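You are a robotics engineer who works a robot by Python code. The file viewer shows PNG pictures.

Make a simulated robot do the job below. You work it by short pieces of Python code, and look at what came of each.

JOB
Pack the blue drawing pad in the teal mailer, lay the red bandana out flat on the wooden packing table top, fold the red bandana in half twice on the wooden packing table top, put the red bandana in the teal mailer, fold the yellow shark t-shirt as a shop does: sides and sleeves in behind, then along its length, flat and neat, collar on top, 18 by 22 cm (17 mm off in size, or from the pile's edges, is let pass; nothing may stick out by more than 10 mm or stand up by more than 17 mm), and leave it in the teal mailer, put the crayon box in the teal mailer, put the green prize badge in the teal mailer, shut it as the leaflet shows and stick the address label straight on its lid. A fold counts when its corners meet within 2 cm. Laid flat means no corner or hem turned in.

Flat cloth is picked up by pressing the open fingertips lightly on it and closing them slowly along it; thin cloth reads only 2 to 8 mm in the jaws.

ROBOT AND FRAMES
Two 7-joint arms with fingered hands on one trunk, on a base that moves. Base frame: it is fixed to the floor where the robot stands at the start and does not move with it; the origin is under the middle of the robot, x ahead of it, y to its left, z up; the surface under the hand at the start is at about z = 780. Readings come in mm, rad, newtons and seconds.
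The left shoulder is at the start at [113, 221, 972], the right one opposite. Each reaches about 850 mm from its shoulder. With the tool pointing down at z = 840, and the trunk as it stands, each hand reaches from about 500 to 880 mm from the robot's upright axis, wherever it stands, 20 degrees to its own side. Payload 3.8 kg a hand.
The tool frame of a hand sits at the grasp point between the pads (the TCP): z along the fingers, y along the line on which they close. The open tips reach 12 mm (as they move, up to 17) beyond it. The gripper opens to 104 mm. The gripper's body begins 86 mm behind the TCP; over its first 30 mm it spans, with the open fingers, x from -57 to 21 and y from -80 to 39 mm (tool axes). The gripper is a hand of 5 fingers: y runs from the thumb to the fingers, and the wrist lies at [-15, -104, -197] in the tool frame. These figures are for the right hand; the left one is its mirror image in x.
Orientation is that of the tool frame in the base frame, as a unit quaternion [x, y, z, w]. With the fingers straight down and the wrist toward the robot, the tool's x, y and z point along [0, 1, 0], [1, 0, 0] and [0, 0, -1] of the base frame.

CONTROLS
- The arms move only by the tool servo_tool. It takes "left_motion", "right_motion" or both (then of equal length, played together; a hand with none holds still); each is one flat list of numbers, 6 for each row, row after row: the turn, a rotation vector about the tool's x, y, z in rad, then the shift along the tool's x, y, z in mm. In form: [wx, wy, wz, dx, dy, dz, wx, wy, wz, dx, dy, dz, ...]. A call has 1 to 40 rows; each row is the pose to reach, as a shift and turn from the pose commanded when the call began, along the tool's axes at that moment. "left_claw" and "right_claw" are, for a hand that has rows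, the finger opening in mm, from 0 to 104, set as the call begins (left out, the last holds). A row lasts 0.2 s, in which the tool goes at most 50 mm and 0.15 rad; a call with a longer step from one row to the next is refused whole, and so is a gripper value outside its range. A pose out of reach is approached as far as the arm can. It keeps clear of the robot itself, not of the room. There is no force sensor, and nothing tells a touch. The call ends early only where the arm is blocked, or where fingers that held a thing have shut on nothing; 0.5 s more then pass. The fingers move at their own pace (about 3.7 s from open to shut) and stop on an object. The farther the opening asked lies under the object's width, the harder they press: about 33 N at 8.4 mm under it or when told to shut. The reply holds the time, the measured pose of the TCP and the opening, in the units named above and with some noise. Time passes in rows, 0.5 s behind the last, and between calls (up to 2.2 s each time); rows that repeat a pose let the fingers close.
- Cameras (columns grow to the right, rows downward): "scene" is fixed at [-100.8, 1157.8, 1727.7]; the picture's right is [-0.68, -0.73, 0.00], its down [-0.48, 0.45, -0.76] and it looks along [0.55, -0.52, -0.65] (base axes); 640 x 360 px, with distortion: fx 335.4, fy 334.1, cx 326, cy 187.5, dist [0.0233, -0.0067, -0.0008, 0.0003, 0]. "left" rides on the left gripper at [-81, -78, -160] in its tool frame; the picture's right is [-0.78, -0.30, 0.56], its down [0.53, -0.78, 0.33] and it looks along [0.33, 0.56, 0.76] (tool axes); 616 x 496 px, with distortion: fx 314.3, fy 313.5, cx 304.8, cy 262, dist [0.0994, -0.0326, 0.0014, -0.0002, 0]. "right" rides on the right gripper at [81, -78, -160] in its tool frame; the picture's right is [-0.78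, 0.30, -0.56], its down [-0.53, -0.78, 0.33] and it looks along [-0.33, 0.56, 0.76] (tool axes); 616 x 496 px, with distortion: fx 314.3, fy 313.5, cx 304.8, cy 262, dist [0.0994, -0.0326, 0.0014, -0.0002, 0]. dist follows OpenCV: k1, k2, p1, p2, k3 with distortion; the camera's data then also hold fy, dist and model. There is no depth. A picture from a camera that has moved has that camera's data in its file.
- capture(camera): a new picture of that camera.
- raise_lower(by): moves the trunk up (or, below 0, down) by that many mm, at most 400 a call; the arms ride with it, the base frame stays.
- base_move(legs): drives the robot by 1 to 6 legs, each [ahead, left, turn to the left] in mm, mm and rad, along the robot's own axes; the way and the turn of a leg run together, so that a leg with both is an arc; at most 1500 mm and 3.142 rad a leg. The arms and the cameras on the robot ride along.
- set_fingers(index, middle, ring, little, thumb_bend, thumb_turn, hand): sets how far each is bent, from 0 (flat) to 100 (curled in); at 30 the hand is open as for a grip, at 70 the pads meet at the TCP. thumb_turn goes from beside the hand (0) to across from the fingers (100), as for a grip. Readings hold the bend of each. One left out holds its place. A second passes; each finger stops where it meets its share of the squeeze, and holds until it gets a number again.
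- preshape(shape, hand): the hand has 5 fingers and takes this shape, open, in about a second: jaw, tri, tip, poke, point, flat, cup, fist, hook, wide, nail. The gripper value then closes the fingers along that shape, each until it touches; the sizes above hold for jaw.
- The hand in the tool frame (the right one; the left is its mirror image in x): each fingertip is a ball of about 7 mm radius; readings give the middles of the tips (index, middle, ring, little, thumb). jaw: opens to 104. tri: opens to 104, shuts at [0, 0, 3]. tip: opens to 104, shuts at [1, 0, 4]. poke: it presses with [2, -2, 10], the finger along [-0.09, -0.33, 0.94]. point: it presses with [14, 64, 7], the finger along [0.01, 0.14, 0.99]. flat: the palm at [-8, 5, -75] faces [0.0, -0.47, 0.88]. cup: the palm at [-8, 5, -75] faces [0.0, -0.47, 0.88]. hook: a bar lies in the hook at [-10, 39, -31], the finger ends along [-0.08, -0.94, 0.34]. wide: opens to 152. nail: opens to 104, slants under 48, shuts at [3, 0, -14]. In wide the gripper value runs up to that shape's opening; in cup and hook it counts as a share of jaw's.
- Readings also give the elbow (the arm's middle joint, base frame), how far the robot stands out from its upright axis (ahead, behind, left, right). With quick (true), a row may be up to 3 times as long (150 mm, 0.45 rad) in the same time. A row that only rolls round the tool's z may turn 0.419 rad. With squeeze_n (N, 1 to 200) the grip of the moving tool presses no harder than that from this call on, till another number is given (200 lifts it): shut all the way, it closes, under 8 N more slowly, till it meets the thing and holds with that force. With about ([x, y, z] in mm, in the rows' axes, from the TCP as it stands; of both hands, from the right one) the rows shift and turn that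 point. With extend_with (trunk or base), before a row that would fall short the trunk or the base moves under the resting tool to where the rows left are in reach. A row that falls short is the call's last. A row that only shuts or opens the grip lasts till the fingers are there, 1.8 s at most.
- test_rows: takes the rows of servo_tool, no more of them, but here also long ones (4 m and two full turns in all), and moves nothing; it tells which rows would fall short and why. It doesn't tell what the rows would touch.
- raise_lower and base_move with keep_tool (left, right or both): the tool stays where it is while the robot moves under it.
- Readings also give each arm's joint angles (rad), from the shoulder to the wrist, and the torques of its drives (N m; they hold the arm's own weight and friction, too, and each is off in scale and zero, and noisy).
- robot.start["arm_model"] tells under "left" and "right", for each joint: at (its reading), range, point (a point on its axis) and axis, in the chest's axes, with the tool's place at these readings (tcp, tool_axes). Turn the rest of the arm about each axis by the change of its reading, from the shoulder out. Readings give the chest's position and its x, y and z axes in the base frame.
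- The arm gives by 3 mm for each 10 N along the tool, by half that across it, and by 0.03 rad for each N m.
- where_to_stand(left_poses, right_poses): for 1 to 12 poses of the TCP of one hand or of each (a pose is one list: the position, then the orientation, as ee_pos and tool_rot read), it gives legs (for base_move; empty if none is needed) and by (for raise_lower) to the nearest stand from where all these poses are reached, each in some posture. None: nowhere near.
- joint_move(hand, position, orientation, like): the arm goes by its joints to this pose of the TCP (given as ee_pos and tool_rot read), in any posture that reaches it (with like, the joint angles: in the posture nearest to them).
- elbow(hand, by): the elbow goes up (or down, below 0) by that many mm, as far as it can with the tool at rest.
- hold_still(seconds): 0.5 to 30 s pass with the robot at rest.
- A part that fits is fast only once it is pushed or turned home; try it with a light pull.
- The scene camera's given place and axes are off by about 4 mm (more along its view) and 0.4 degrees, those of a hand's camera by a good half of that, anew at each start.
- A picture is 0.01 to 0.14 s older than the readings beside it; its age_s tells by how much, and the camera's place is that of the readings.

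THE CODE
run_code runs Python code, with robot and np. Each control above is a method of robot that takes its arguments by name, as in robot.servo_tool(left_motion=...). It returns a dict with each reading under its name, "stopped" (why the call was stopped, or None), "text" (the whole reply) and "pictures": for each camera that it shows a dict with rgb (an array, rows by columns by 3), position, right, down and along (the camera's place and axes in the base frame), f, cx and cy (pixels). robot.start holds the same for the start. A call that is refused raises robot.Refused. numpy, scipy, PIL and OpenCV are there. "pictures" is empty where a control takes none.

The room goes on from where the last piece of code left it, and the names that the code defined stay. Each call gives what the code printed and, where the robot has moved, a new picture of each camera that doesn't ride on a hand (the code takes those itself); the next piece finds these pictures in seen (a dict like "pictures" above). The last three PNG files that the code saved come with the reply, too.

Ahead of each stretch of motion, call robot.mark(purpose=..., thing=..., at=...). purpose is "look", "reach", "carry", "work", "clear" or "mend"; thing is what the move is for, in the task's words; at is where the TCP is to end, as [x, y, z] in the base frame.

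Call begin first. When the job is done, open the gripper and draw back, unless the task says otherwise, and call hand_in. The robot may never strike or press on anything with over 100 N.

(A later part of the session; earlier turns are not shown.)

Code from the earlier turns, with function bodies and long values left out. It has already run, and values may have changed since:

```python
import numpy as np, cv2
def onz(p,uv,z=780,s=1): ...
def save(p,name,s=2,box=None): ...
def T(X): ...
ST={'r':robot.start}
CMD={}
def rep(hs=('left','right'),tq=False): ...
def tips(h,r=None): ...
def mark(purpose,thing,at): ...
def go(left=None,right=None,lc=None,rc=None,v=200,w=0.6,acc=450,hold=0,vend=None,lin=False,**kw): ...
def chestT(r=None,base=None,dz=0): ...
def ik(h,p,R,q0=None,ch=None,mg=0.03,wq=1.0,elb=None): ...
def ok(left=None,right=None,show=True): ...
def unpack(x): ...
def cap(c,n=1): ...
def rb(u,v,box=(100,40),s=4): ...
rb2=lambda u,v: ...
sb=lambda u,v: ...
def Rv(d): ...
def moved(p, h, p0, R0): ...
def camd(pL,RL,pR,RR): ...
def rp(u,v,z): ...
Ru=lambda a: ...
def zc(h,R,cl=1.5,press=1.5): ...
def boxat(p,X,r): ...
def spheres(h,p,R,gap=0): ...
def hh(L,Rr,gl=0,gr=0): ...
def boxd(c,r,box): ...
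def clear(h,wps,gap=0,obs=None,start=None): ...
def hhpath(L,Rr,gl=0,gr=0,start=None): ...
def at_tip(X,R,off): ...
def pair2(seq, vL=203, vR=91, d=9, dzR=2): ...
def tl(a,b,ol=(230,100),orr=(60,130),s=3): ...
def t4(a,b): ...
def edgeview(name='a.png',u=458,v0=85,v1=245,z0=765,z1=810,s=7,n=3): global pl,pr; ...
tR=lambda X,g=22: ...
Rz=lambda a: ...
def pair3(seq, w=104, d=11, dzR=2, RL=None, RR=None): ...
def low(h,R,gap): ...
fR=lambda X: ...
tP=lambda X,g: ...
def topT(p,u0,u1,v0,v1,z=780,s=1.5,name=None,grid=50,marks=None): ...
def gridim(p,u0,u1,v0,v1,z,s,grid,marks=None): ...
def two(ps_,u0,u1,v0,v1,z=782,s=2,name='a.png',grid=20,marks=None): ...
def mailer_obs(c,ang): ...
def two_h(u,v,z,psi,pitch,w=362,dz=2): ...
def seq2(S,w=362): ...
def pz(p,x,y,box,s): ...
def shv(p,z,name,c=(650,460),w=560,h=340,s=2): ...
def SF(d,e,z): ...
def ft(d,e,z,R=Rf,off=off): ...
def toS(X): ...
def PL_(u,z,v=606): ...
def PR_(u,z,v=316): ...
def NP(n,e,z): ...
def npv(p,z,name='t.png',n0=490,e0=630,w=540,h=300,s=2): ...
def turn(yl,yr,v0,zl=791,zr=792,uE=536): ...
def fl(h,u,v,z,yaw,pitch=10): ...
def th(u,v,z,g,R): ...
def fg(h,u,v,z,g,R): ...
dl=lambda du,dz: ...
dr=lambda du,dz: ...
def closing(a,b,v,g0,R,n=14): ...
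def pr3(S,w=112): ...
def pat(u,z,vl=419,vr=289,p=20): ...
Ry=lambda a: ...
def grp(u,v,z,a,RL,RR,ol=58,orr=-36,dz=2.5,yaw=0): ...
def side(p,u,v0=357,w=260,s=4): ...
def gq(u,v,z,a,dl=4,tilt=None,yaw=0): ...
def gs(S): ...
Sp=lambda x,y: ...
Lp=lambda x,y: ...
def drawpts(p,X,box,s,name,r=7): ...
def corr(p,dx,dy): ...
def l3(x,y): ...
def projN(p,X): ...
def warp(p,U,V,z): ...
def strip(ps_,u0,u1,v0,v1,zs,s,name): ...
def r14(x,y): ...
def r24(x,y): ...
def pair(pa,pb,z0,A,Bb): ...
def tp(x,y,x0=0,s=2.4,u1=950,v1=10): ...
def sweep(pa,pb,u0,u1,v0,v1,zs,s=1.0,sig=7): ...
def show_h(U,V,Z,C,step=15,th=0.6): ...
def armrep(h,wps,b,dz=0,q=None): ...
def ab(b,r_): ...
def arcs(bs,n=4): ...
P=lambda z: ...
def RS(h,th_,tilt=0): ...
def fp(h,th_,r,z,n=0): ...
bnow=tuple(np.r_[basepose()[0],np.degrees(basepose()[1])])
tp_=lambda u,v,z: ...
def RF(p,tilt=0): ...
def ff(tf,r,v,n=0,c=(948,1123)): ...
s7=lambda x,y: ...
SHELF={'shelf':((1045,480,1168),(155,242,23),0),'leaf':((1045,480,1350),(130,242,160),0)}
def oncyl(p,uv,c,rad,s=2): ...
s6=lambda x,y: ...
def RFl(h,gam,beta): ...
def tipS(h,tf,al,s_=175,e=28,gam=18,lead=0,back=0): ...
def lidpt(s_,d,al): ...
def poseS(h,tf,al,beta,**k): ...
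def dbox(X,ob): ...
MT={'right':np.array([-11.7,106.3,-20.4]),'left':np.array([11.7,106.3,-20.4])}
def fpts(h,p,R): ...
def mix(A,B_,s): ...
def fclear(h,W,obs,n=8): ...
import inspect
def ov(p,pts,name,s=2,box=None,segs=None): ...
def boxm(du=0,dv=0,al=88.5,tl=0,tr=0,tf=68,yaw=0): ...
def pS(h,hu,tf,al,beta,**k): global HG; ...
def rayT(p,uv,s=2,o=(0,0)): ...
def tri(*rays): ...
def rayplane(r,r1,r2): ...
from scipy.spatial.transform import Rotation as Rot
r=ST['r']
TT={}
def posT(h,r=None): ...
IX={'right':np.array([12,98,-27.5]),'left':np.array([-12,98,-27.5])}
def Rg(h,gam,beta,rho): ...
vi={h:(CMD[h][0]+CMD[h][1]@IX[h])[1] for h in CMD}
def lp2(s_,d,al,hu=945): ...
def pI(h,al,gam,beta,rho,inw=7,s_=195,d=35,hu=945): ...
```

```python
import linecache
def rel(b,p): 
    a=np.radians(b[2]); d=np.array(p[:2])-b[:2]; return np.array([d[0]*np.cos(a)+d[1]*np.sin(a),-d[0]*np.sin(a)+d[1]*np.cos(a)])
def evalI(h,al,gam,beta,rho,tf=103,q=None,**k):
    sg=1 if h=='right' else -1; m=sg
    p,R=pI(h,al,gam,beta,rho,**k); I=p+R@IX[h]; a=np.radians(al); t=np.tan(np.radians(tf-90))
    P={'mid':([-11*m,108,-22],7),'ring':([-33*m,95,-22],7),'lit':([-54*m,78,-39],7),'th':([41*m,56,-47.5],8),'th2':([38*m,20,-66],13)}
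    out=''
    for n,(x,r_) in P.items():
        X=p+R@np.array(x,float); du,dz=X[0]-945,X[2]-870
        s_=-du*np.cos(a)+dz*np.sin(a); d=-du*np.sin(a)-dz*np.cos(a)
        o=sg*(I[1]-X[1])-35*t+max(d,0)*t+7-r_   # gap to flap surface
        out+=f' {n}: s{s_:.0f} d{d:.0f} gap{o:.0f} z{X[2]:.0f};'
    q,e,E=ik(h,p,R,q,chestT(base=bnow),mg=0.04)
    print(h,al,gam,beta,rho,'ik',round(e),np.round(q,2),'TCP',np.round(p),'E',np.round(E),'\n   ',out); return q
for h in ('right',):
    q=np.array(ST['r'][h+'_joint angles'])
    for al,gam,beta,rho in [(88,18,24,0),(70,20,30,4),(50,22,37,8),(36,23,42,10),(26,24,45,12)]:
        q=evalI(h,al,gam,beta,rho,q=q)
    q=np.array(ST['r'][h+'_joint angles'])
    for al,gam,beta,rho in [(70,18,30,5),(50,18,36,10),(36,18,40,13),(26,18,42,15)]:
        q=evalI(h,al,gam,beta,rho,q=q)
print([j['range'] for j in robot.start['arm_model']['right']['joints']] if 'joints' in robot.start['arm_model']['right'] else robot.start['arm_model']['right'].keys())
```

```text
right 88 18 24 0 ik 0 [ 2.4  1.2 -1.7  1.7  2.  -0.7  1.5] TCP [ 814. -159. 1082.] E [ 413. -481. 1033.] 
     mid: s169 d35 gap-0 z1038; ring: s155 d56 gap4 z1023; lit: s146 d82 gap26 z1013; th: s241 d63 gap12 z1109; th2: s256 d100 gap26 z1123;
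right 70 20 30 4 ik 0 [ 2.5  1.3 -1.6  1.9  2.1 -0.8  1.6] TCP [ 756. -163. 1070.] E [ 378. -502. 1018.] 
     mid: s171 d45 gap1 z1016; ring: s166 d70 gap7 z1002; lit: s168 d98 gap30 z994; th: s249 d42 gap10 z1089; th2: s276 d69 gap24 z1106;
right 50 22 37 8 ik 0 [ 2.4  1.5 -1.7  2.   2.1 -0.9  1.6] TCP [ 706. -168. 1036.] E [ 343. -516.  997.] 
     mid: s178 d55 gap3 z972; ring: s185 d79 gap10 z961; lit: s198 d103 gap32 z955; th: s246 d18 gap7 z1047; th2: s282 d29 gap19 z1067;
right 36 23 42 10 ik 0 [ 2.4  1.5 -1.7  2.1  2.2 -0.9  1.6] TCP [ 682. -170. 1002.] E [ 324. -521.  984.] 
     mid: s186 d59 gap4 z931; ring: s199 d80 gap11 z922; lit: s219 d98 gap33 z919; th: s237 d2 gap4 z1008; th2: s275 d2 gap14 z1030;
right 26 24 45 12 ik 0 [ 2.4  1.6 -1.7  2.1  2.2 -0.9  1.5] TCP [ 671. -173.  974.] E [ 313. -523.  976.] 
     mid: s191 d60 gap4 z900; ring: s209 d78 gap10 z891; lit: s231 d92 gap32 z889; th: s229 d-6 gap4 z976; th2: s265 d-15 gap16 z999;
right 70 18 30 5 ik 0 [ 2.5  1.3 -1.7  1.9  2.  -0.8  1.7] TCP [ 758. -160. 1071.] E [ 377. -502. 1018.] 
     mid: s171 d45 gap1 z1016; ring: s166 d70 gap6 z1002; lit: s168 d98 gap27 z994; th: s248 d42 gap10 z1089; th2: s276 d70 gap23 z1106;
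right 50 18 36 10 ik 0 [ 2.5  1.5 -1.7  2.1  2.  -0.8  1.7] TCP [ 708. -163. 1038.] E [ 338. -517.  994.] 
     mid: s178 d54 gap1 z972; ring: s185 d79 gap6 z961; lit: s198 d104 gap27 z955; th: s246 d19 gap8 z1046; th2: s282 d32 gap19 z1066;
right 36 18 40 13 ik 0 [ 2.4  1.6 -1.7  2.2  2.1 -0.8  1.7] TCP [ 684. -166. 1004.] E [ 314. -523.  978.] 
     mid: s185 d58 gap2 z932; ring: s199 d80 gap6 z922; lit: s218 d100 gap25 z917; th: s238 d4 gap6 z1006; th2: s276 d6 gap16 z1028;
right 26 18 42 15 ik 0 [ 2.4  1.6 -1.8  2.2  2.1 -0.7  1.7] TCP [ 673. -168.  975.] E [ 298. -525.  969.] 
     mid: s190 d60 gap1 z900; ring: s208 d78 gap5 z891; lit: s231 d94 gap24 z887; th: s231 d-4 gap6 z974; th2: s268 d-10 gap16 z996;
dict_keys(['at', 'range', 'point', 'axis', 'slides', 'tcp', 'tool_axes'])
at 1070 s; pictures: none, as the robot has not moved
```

```python
SQ=[(84,18,25,1,6),(76,18.5,28,3,7),(68,19,31,5,7),(60,19.5,33,7,7)]
WL=[pI('left',a,g,b,r_,inw=i) for a,g,b,r_,i in SQ]; WR=[pI('right',a,g,b,r_,inw=i) for a,g,b,r_,i in SQ]
ok(WL,WR)
mark('work','teal mailer',WR[-1][0])
go(WL,WR,v=60,w=0.4)
rep(tq=True)
print(tips('left')); print(tips('right'))
pl=cap('left'); pr=cap('right'); ps=cap('scene')
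def boxm(du=0,dv=0,al=88.5,tl=0,tr=0,tf=68,yaw=0):
    L=[]
    L.append([(684,-215,867),(684,159,867),(949,159,867),(949,-215,867),(684,-215,867)])
    L.append([(684,-215,780),(684,159,780),(949,159,780)])
    L.append([(684,159,780),(684,159,867)]); L.append([(684,-215,780),(684,-215,867)]); L.append([(949,159,780),(949,159,867)])
    L.append([(690,-207,867),(690,151,867),(945,151,867),(945,-207,867),(690,-207,867)])
    def lp(s_,d,v): q=lidpt(s_,d,al); return (q[0],v,q[1])
    L.append([lp(0,0,-208),lp(256,0,-208),lp(256,0,150),lp(0,0,150)])
    for v0,sg,t in ((-208,-1,tr),(150,1,tl)):
        t=np.radians(t); f=lambda s_,r: lp(s_,r*np.sin(t),v0+sg*r*np.cos(t))
        L.append([f(5,0),f(25,28),f(60,52),f(110,70),f(222,70),f(244,0)])
    t=np.radians(tf); L.append([lp(256,0,-200),lp(256+75*np.cos(t),75*np.sin(t),-185),lp(256+75*np.cos(t),75*np.sin(t),127),lp(256,0,142)])
    c,s=np.cos(np.radians(yaw)),np.sin(np.radians(yaw)); out=[]
    for P in L:
        P=np.array(P,float); x=P[:,0]-816; y=P[:,1]+30
        out.append(np.c_[816+c*x-s*y+du,-30+s*x+c*y+dv,P[:,2]])
    return out
M=boxm(-3,0,60,103,103)
ov(ps,M,'s.png',8,(285,60,425,200)); ov(corr(pl,-2.5,3.7),M,'l.png'); ov(corr(pr,-2,3),M,'r.png')
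```

```text
t=1072.5 stop=None base [140.8 -14.3] 3.8 chest z 985.5
  left [ 729.2  105.1 1057.3] err [-0.8 -0.4  1.3] ypr [ 81.4 -74.1 -58.7] dR 0.2 gap 96.0 elbow [ 354.4  469.5 1041.9]
     q [2.48, 1.14, -1.74, 1.9, 2.13, -0.67, 1.66] tq [11.5, -4.27, 7.73, -2.39, 0.06, 1.03, -0.17] bend [1.0, 0.0, 0.0, 0.0, 70.0, 0.0]
  right [ 729.9 -164.7 1056.6] err [-0.  -1.2  0.6] ypr [-81.7 -74.1  58.6] dR 0.2 gap 96.0 elbow [ 355.6 -510.4 1007. ]
     q [2.47, 1.4, -1.67, 1.97, 2.08, -0.8, 1.65] tq [8.55, -4.67, 7.96, -1.13, 0.11, 1.17, -0.09] bend [0.0, 0.0, 0.0, 1.0, 70.0, 0.0]
[[ 814.   143.2 1022.6]
 [ 811.4  140.3  998. ]
 [ 794.2  146.2  984.4]
 [ 762.4  155.6  977.1]
 [ 794.4  157.1 1071.6]]
[[ 815.5 -203.  1021.9]
 [ 813.4 -201.9  997. ]
 [ 794.3 -205.6  983. ]
 [ 761.9 -215.8  977.8]
 [ 793.5 -216.9 1069.5]]
at 1073 s; pictures: scene, s.png, l.png, r.png
```

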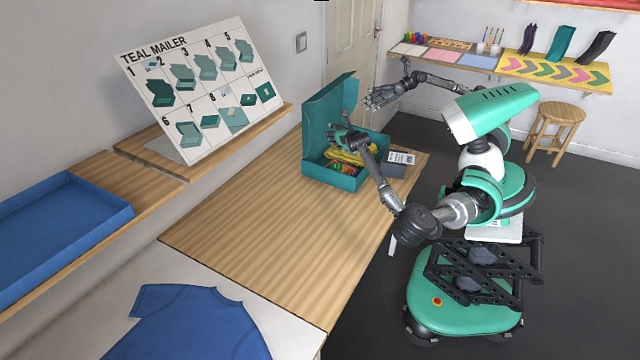

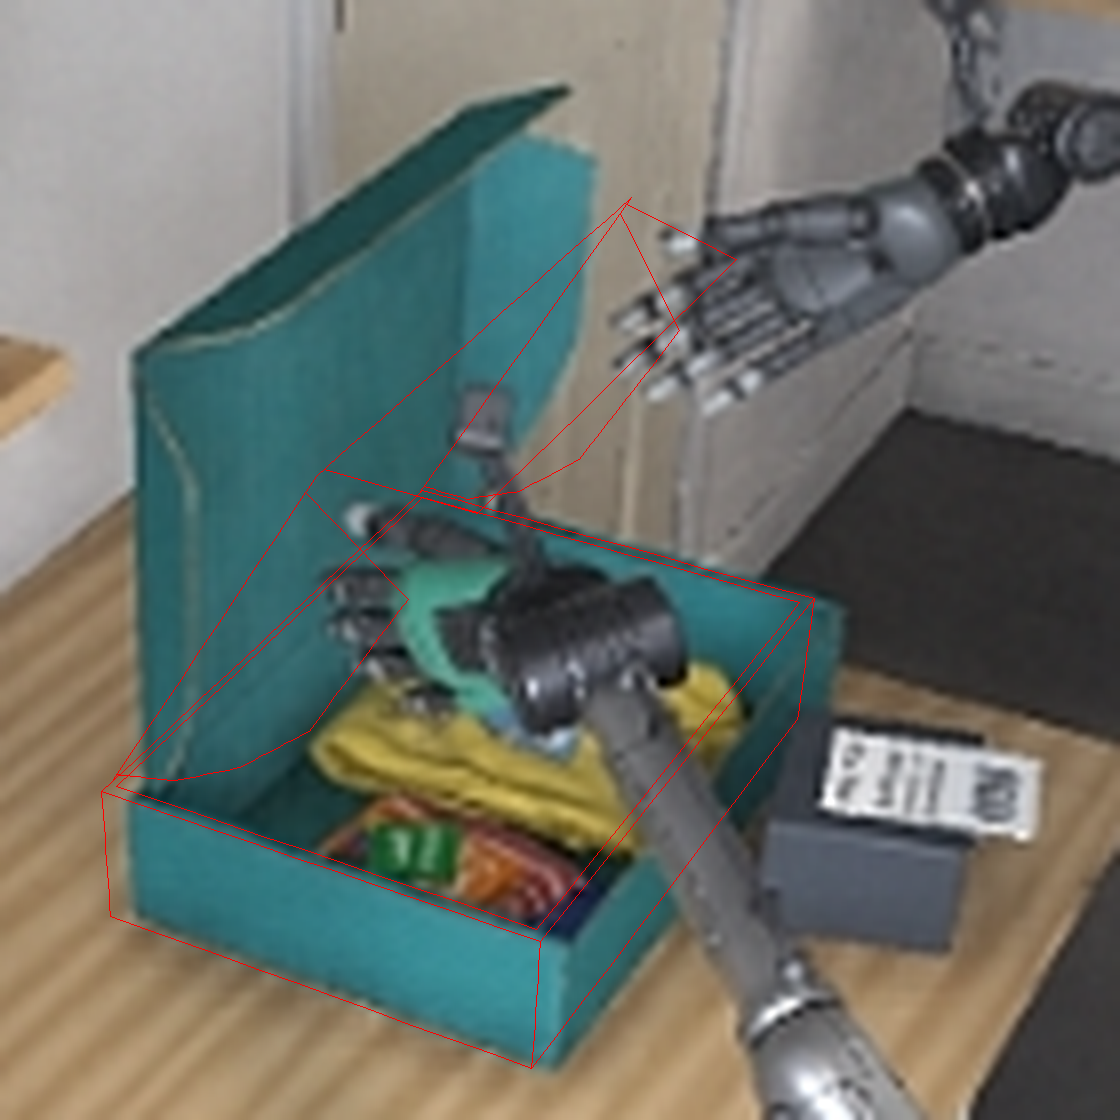

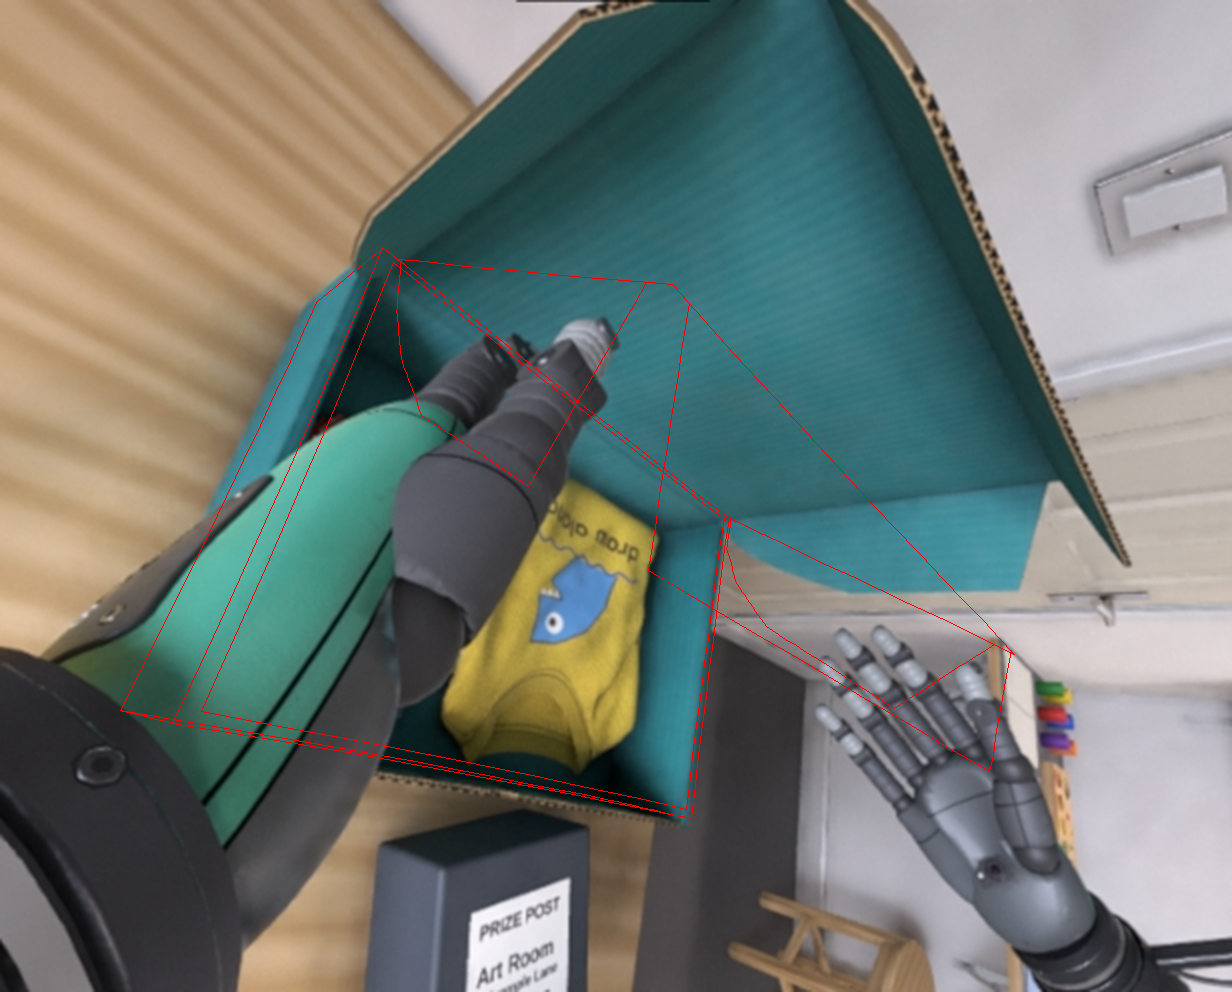

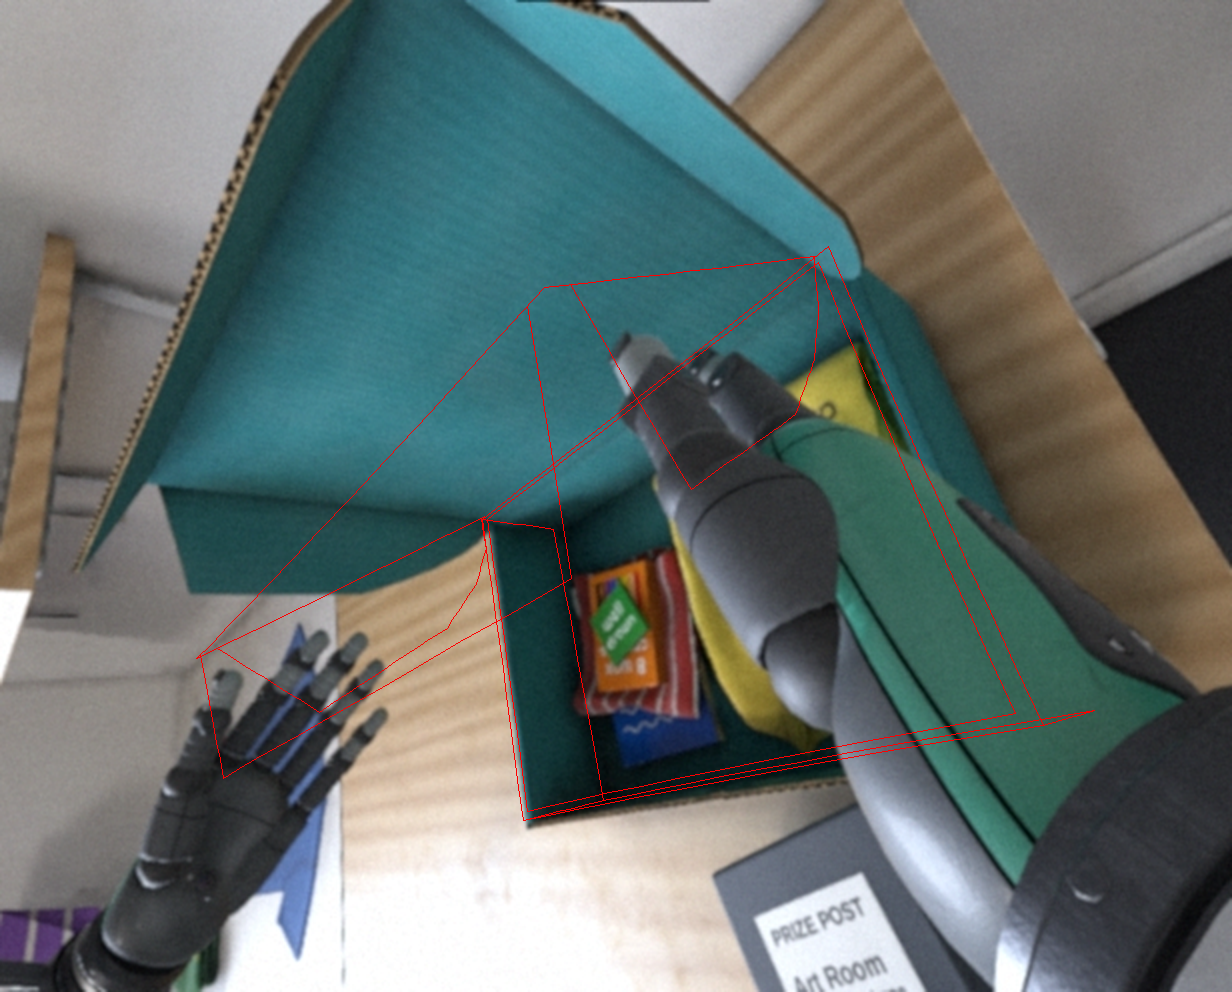

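```python
cl=corr(pl,-2.5,3.7); cr=corr(pr,-2,3)
M=boxm(-3,0,85,55,55)
ov(cl,M,'l.png'); ov(cr,M,'r.png')
save(pr,'a.png',8,(330,60,490,200))
print('R hinge',T(onz(cl,(727,520),868,2)),' L hinge',T(onz(cr,(487,520),868,2)))
def onvT(p,uv,v,s=2):
    o,d=rayT(p,uv,s); return o+d*(v-o[1])/d[1]
print('R crease top',onvT(cl,(1048,483),-209),' L crease top',onvT(cr,(160,487),150))
print(tri(rayT(cl,(727,520)),rayT(cr,(815,262))))
```

```text
R hinge [ 942.2 -211.5  868. ]  L hinge [940.1 149.5 868. ]
R crease top [ 932.1 -209.  1114.3]  L crease top [ 930.9  150.  1114.7]
(array([ 939.6, -206.8,  871.3]), [0.0, 0.0])
at 1073 s; pictures: l.png, r.png, a.png
```

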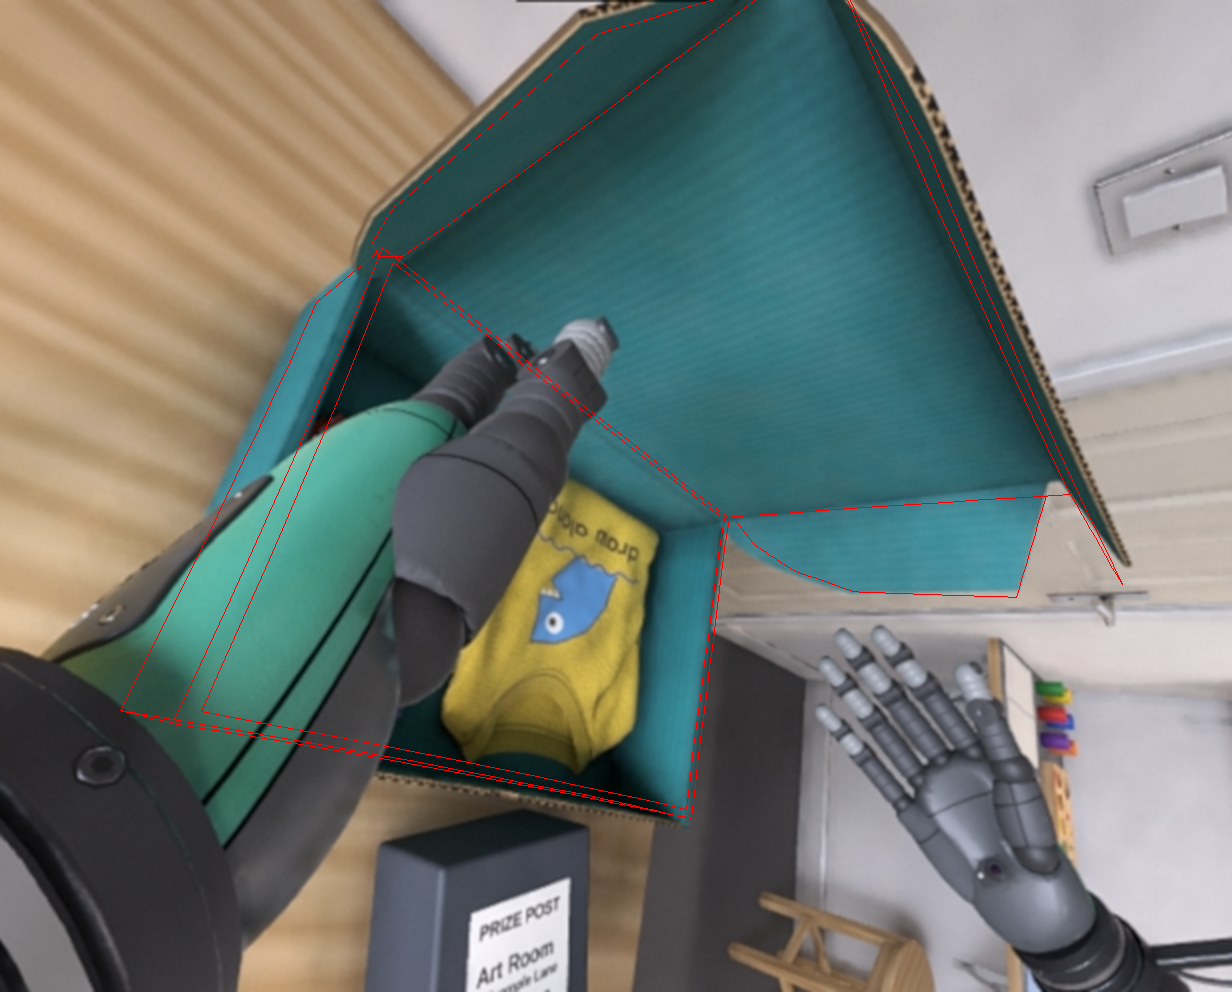

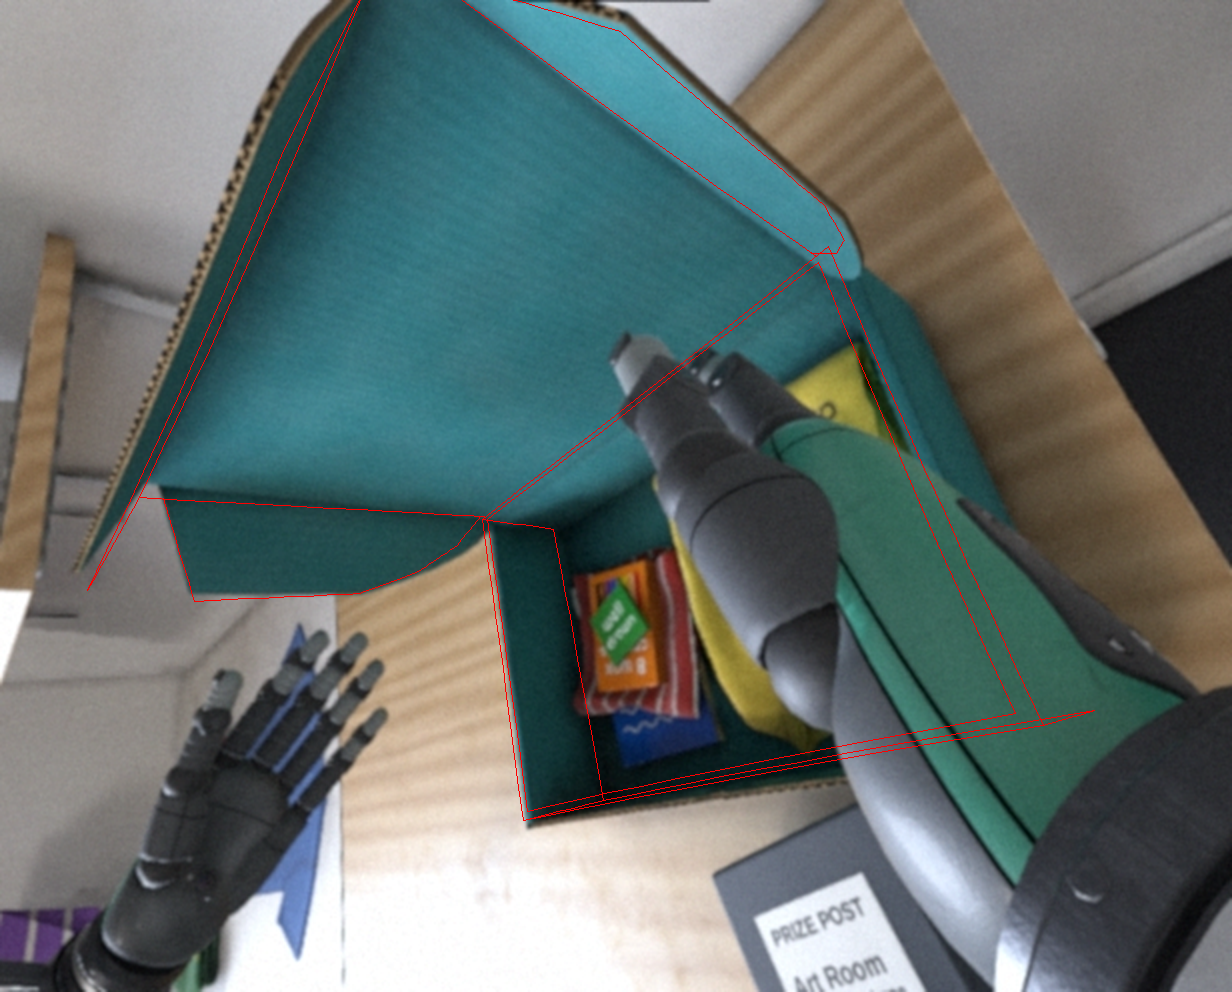

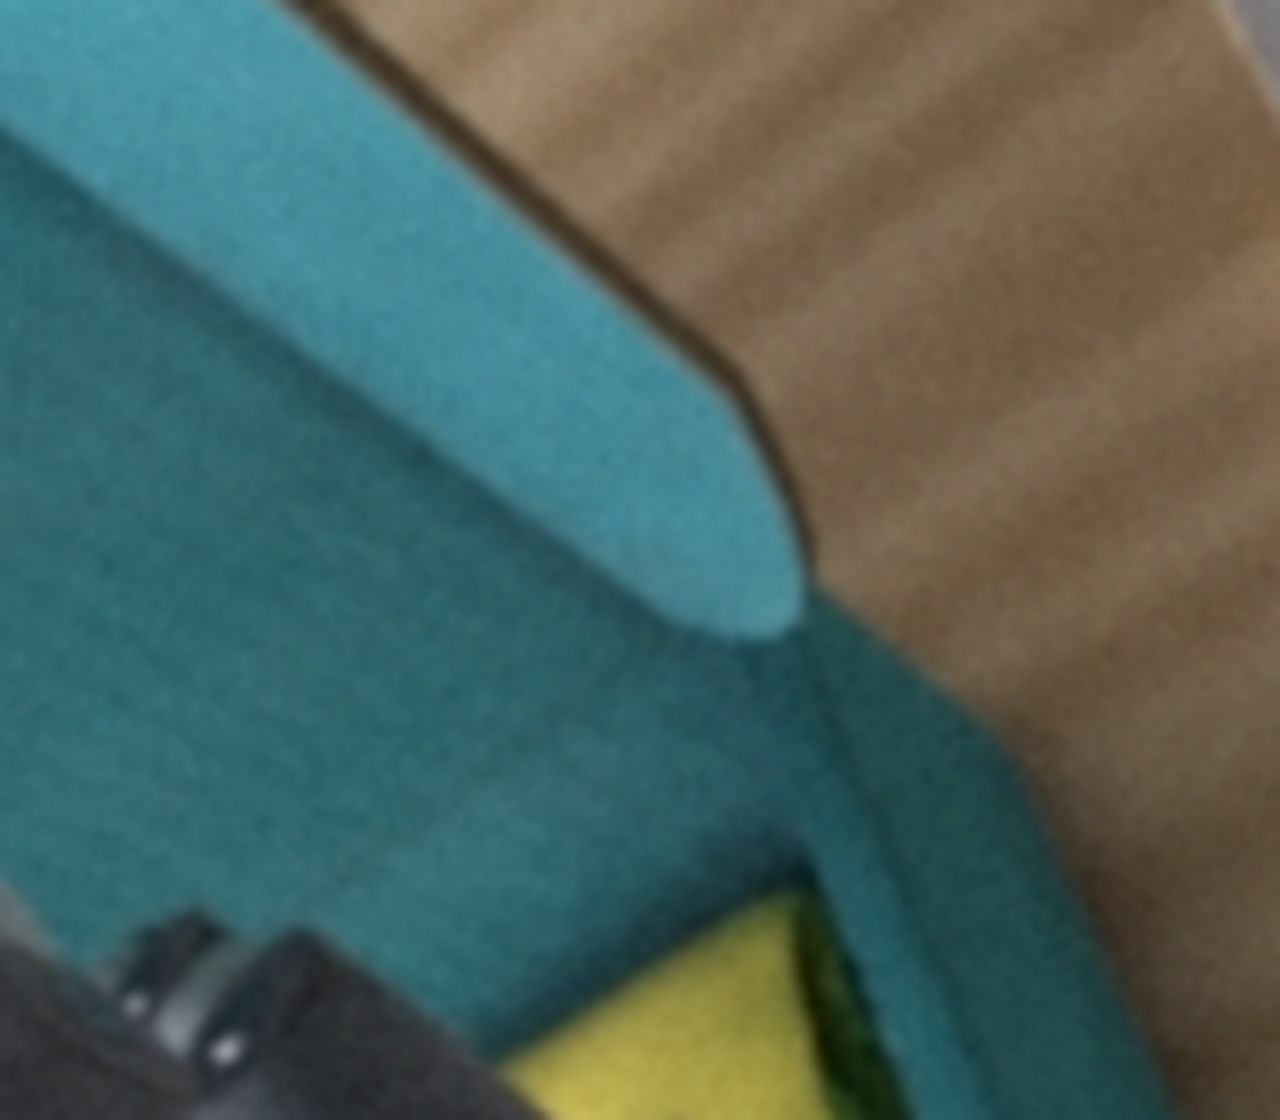

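```python
mark('mend','teal mailer',CMD['right'][0])
for h in ('right','left'):
    ST['r']=robot.set_fingers(index=34,little=58,hand=h)
rep(tq=True)
for h in ('left','right'):
    p,R=posT(h); TT[h]=(tips(h)-p)@R; print(h,np.round(TT[h],1))
    print(np.round((tips(h)-tips(h)[0]),1))
pl=cap('left'); pr=cap('right'); save(pl,'l.png',2); save(pr,'r.png',2)
```

```text
t=1075.2 stop=None base [140.8 -14.3] 3.8 chest z 985.5
  left [ 729.2  105.2 1057.3] err [-0.7 -0.3  1.3] ypr [ 81.4 -74.1 -58.7] dR 0.2 gap 39.5 elbow [ 354.4  469.5 1041.9]
     q [2.48, 1.14, -1.74, 1.9, 2.13, -0.67, 1.66] tq [11.9, -4.11, 7.49, -2.26, -0.04, 1.09, -0.1] bend [4.0, 0.0, 0.0, 16.0, 70.0, 0.0]
  right [ 729.9 -164.7 1056.6] err [-0.  -1.2  0.6] ypr [-81.4 -74.   58.5] dR 0.2 gap 42.8 elbow [ 355.6 -510.4 1007. ]
     q [2.47, 1.4, -1.67, 1.97, 2.08, -0.8, 1.65] tq [8.89, -4.44, 8.41, -0.88, 0.1, 1.24, -0.03] bend [26.0, 0.0, 0.0, 49.0, 73.0, 6.0]
left [[ -9.4  92.8 -22.8]
 [ 11.2 105.1 -19. ]
 [ 32.1  98.  -24.4]
 [ 56.8  65.4 -25.7]
 [-41.7  56.3 -47.5]]
[[  0.    0.    0. ]
 [  0.3  -0.3 -24.3]
 [-17.    5.6 -37.8]
 [-57.6   3.9 -42.5]
 [-16.8  16.4  49.3]]
right [[  6.8  65.9   0.3]
 [-11.2 105.8 -19.7]
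 [-32.6  98.  -23.9]
 [-51.2  35.5 -14.5]
 [ 39.9  55.7 -47.4]]
[[  0.    0.    0. ]
 [ 22.9 -27.1 -32.5]
 [  4.8 -31.8 -46.2]
 [-57.2 -14.5 -32.1]
 [  4.1 -42.9  40.2]]
at 1075 s; pictures: scene, l.png, r.png
```

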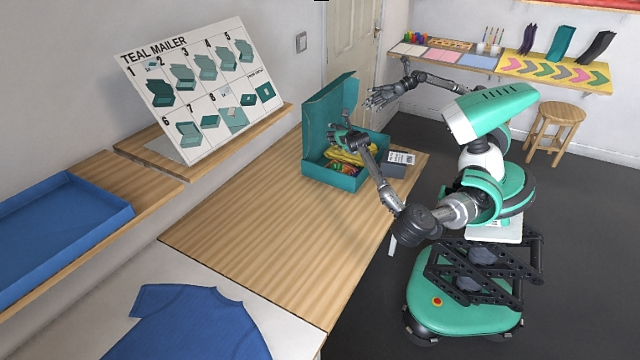

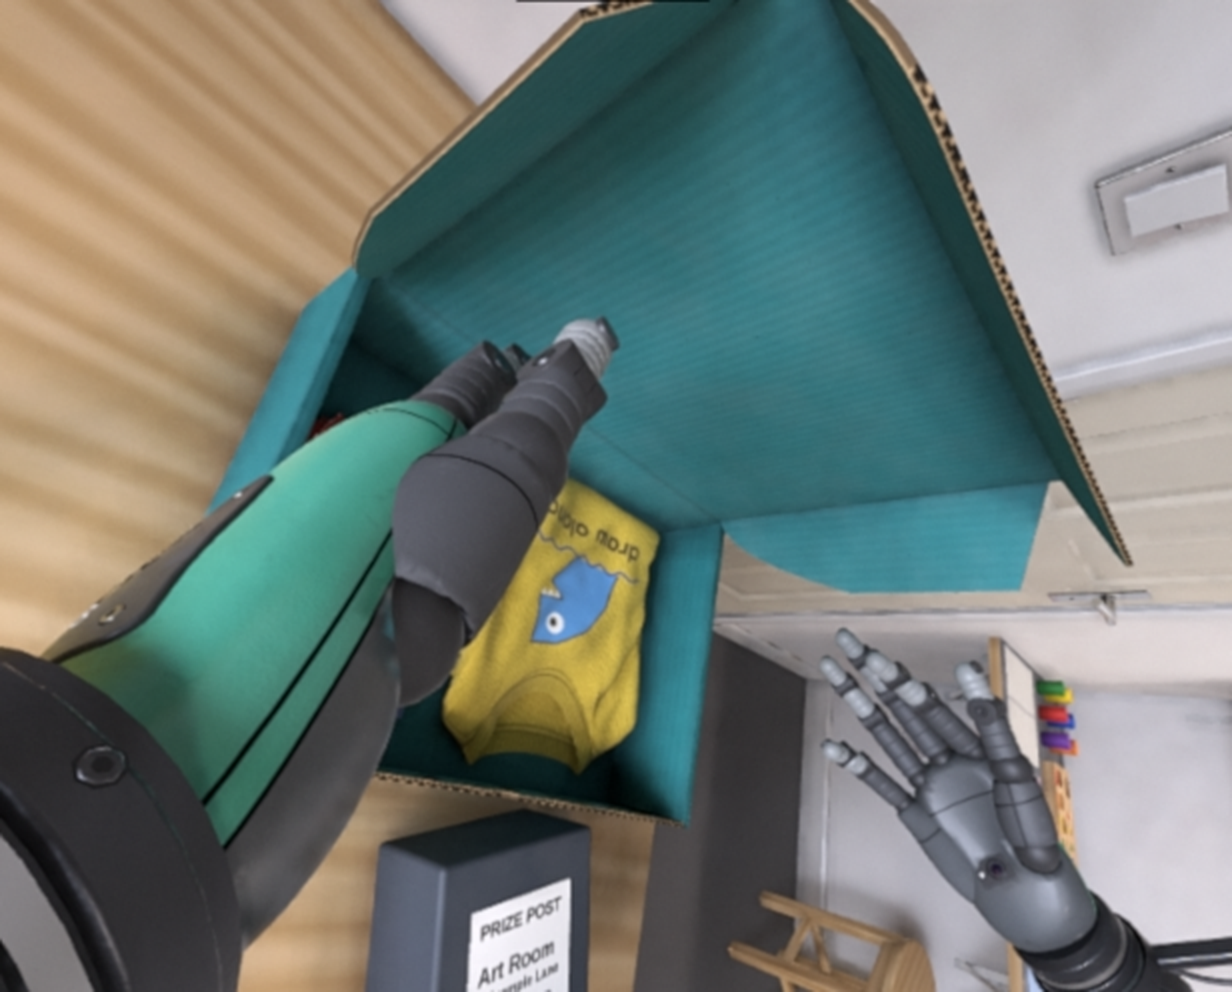

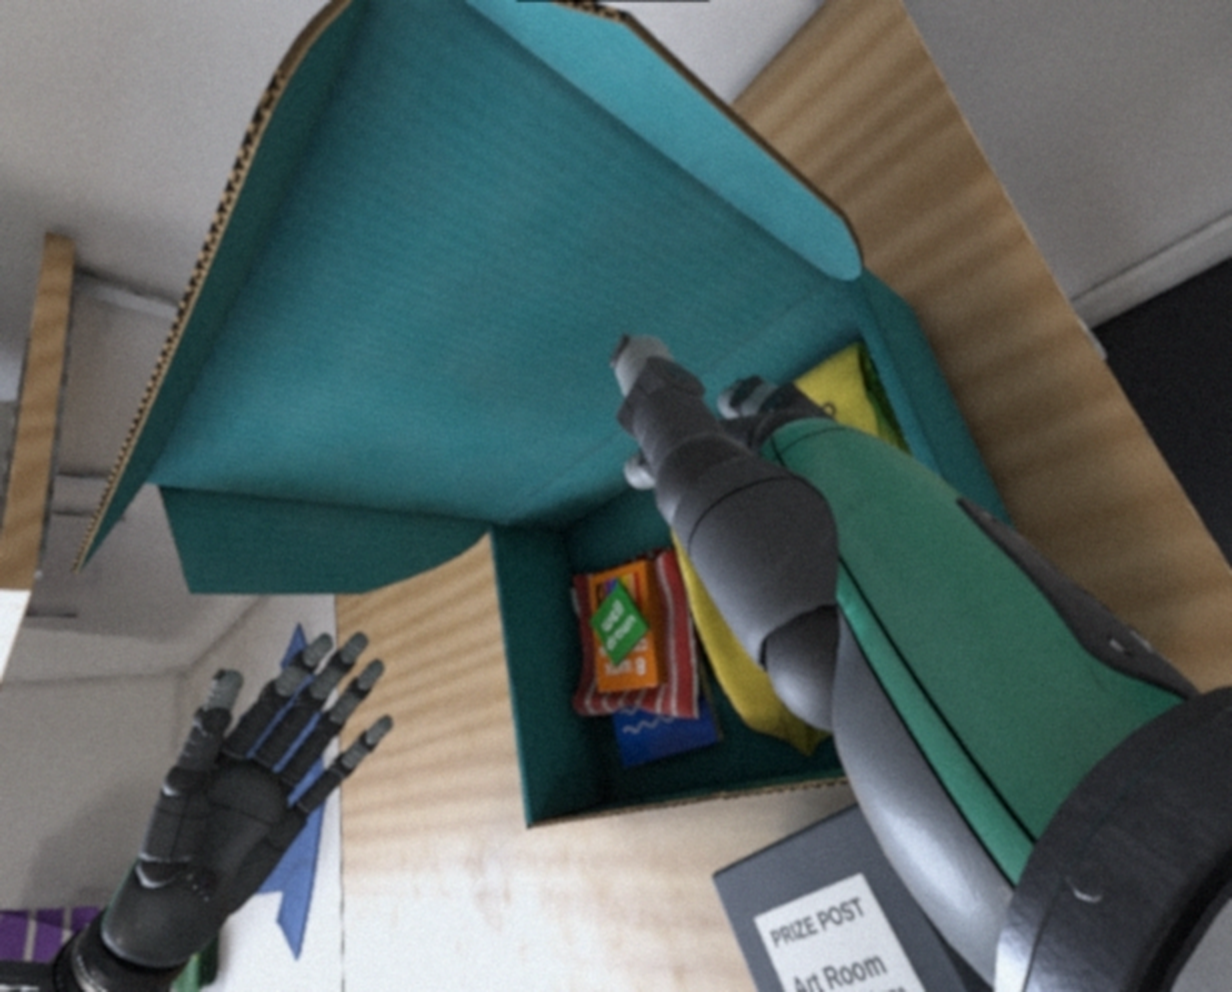

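```python
def mm(h,x): x=np.array(x,float).copy(); x[0]*=(1 if h=='right' else -1); return x
HK={h:mm(h,[6.5,54,5]) for h in CMD}; PS={h:mm(h,[-50,24,-12]) for h in CMD}
HU=941
CVn={'right':-208,'left':149}
def pP(h,al,gam,beta,rho,s_,d,o,hu=None):
    sg=1 if h=='right' else -1; q=lp2(s_,d,al,hu or HU); R=Rg(h,gam,beta,rho)
    return (np.array([q[0],CVn[h]-sg*o,q[1]])-R@PS[h],R)
def sdo(h,X,al,hu=None):
    sg=1 if h=='right' else -1; a=np.radians(al); du,dz=X[0]-(hu or HU),X[2]-870
    return np.round([-du*np.cos(a)+dz*np.sin(a),-du*np.sin(a)-dz*np.cos(a),sg*(CVn[h]-X[1])]).astype(int).tolist()
def ev(h,al,gam,beta,rho,s_,d,o,q=None):
    p,R=pP(h,al,gam,beta,rho,s_,d,o)
    q,e,E=ik(h,p,R,q,chestT(base=bnow),mg=0.04)
    f=lambda x: sdo(h,p+R@x,al)
    print(h,al,gam,beta,rho,'ik',round(e),np.round(q,2),'hook',f(HK[h]),'mid',f(mm(h,[-11,107,-21])),'ring',f(mm(h,[-33,97,-23])),'th',f(mm(h,[41,56,-47])),'cam',np.round(p+R@mm(h,[81,-78,-160])),'pz',round((p+R@PS[h])[2]),'ringz',round((p+R@mm(h,[-33,97,-23]))[2]))
    return q
np.set_printoptions(precision=2,suppress=True,linewidth=220)
for h in ('right','left'):
    q=np.array(ST['r'][h+'_joint angles'])
    for a in [(88,18,30,0,160,36,55),(88,18,30,0,160,44,0),(70,18,30,0,160,46,0),(55,18,30,0,165,46,0),(40,18,32,0,175,42,0),(28,18,35,0,185,36,0)]:
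        q=ev(h,*a,q=q)
print(SHELF)
```

```text
right 88 18 30 0 ik 0 [ 2.31  0.9  -1.57  1.    2.25 -1.02  1.12] hook [190, -20, 37] mid [157, -54, 76] ring [143, -34, 80] th [231, -33, 82] cam [ 854. -362. 1223.] pz 1029 ringz 1014
right 88 18 30 0 ik 0 [ 2.33  0.9  -1.61  1.17  2.19 -0.92  1.27] hook [190, -12, -18] mid [157, -46, 21] ring [143, -26, 25] th [231, -25, 27] cam [ 846. -307. 1222.] pz 1028 ringz 1014
right 70 18 30 0 ik 0 [ 2.35  1.09 -1.64  1.48  2.12 -0.84  1.39] hook [171, -17, -18] mid [129, -38, 21] ring [122, -15, 25] th [206, -42, 27] cam [ 797. -307. 1199.] pz 1005 ringz 990
right 55 18 30 0 ik 0 [ 2.35  1.22 -1.67  1.68  2.06 -0.78  1.46] hook [159, -17, -18] mid [113, -27, 21] ring [113, -3, 25] th [187, -51, 27] cam [ 763. -307. 1173.] pz 979 ringz 964
right 40 18 32 0 ik 0 [ 2.34  1.31 -1.69  1.81  2.01 -0.76  1.51] hook [151, -17, -19] mid [104, -13, 21] ring [111, 10, 25] th [168, -57, 26] cam [ 741. -305. 1147.] pz 950 ringz 934
right 28 18 35 0 ik 0 [ 2.33  1.36 -1.72  1.89  1.98 -0.77  1.55] hook [147, -14, -19] mid [103, 0, 22] ring [115, 21, 25] th [153, -58, 25] cam [ 732. -302. 1125.] pz 925 ringz 905
left 88 18 30 0 ik 0 [ 2.28  0.63 -1.58  0.86  2.32 -0.99  1.09] hook [190, -20, 37] mid [157, -54, 76] ring [143, -34, 80] th [231, -33, 82] cam [ 854.  303. 1223.] pz 1029 ringz 1014
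left 88 18 30 0 ik 0 [ 2.31  0.63 -1.63  1.02  2.27 -0.88  1.24] hook [190, -12, -18] mid [157, -46, 21] ring [143, -26, 25] th [231, -25, 27] cam [ 846.  248. 1222.] pz 1028 ringz 1014
left 70 18 30 0 ik 0 [ 2.35  0.83 -1.69  1.37  2.19 -0.76  1.38] hook [171, -17, -18] mid [129, -38, 21] ring [122, -15, 25] th [206, -42, 27] cam [ 797.  248. 1199.] pz 1005 ringz 990
left 55 18 30 0 ik 0 [ 2.36  0.96 -1.73  1.59  2.12 -0.69  1.46] hook [159, -17, -18] mid [113, -27, 21] ring [113, -3, 25] th [187, -51, 27] cam [ 763.  248. 1173.] pz 979 ringz 964
left 40 18 32 0 ik 0 [ 2.37  1.04 -1.77  1.73  2.07 -0.66  1.53] hook [151, -17, -19] mid [104, -13, 21] ring [111, 10, 25] th [168, -57, 26] cam [ 741.  246. 1147.] pz 950 ringz 934
left 28 18 35 0 ik 0 [ 2.38  1.08 -1.81  1.8   2.03 -0.66  1.58] hook [147, -14, -19] mid [103, 0, 22] ring [115, 21, 25] th [153, -58, 25] cam [ 732.  243. 1125.] pz 925 ringz 905
{'shelf': ((1045, 480, 1168), (155, 242, 23), 0), 'leaf': ((1045, 480, 1350), (130, 242, 160), 0)}
at 1075 s; pictures: none, as the robot has not moved
```

```python
for s0,be in ((150,24),(160,24),(170,24),(160,30)):
    W=[CMD['left'],pP('left',88,18,be,0,s0-5,140,55),pP('left',88,18,be,0,s0,105,72),pP('left',88,18,be,0,s0,62,58),pP('left',88,18,be,0,s0,36,44),pP('left',88,18,be,0,s0,42,0)]
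    print(s0,be,fclear('left',W,SHELF))
    print({k:np.round(v[0]).astype(int).tolist() for k,v in fpts('left',*W[4]).items() if k in('thumb','thumb2','back','cam','wrist')})
    print([sdo('left',p+R@HK['left'],88) for p,R in W])
```

```text
150 24 [(21, 'thumb2', 'shelf'), (21, 'thumb2', 'shelf'), (21, 'thumb2', 'shelf')]
{'cam': [835, 298, 1204], 'wrist': [769, 340, 1133], 'thumb': [958, 223, 1099], 'thumb2': [922, 233, 1111], 'back': [847, 286, 1092]}
[[169, 155, -41], [181, 87, 38], [186, 52, 55], [186, 9, 41], [186, -17, 27], [186, -11, -17]]
160 24 [(11, 'thumb2', 'shelf'), (11, 'thumb2', 'shelf'), (11, 'thumb2', 'shelf')]
{'cam': [835, 298, 1214], 'wrist': [769, 340, 1143], 'thumb': [958, 223, 1109], 'thumb2': [922, 233, 1121], 'back': [847, 286, 1102]}
[[169, 155, -41], [191, 87, 38], [196, 52, 55], [196, 9, 41], [196, -17, 27], [196, -11, -17]]
170 24 [(1, 'thumb2', 'shelf'), (1, 'thumb2', 'shelf'), (1, 'thumb2', 'shelf')]
{'cam': [835, 298, 1224], 'wrist': [768, 340, 1153], 'thumb': [957, 223, 1119], 'thumb2': [921, 233, 1131], 'back': [846, 286, 1112]}
[[169, 155, -41], [201, 87, 38], [206, 52, 55], [206, 9, 41], [206, -17, 27], [206, -11, -17]]
160 30 [(5, 'back', 'shelf'), (5, 'back', 'shelf'), (6, 'back', 'shelf')]
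{'cam': [854, 292, 1223], 'wrist': [781, 336, 1160], 'thumb': [966, 220, 1103], 'thumb2': [931, 230, 1120], 'back': [855, 284, 1110]}
[[169, 155, -41], [185, 84, 37], [190, 49, 54], [190, 6, 40], [190, -20, 26], [190, -14, -18]]
at 1075 s; pictures: none, as the robot has not moved
```

```python
AP=[(148,138,55),(152,105,74),(152,64,62),(152,33,48)]
WL=[pP('left',88,18,24,0,*a) for a in AP]; WR=[pP('right',88,18,24,0,*a) for a in AP]
ok(WL,WR)
mark('mend','teal mailer',WR[-1][0])
go(WL,WR,v=90,w=0.5,squeeze_n=200)
rep(tq=True)
for h in ('left','right'):
    p,R=posT(h); TT[h]=(tips(h)-p)@R; print(h,np.round(TT[h],1))
    print([sdo(h,x,88) for x in tips(h)])
pl=cap('left'); pr=cap('right'); ps=cap('scene'); save(ps,'s.png',8,(285,60,425,200)); save(pl,'l.png',2); save(pr,'r.png',2)
```

```text
t=1078.5 stop=None base [140.82 -14.29] 3.8 chest z 985.4
  left [ 901.64  172.54 1073.8 ] err [-0.39 -1.41  1.2 ] ypr [ 71.   -60.17 -65.92] dR 0.4 gap 47.5 elbow [ 458.68  390.95 1044.8 ]
     q [2.26, 0.71, -1.61, 1.01, 2.37, -0.84, 1.04] tq [18.0, -2.04, 6.35, -0.73, 0.27, 1.07, -0.06] bend [35.0, 0.0, 0.0, 57.0, 34.0, 6.0]
  right [ 901.52 -234.39 1072.6 ] err [-0.52 -1.43 -0.  ] ypr [-72.5  -61.6   65.69] dR 0.4 gap 46.9 elbow [ 460.27 -446.05 1035.2 ]
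     q [2.3, 0.98, -1.62, 1.13, 2.33, -0.87, 1.05] tq [14.9, -2.58, 7.76, 0.36, 0.33, 1.23, 0.01] bend [34.0, 0.0, 0.0, 57.0, 73.0, 8.0]
left [[ -6.1  51.1   4.6]
 [ 11.2 105.1 -19. ]
 [ 32.1  98.  -24.4]
 [ 49.3  25.5 -12. ]
 [-41.7  56.3 -47.5]]
[[190, -17, 29], [158, -55, 66], [143, -39, 72], [153, 32, 47], [231, -29, 76]]
right [[  6.6  51.4   5.4]
 [-11.2 105.8 -19.7]
 [-32.6  98.  -23.9]
 [-49.2  25.8 -11.8]
 [ 39.9  55.7 -47.4]]
[[188, -17, 31], [156, -55, 69], [141, -38, 74], [152, 32, 49], [227, -28, 79]]
at 1078 s; pictures: scene, s.png, l.png, r.png
```

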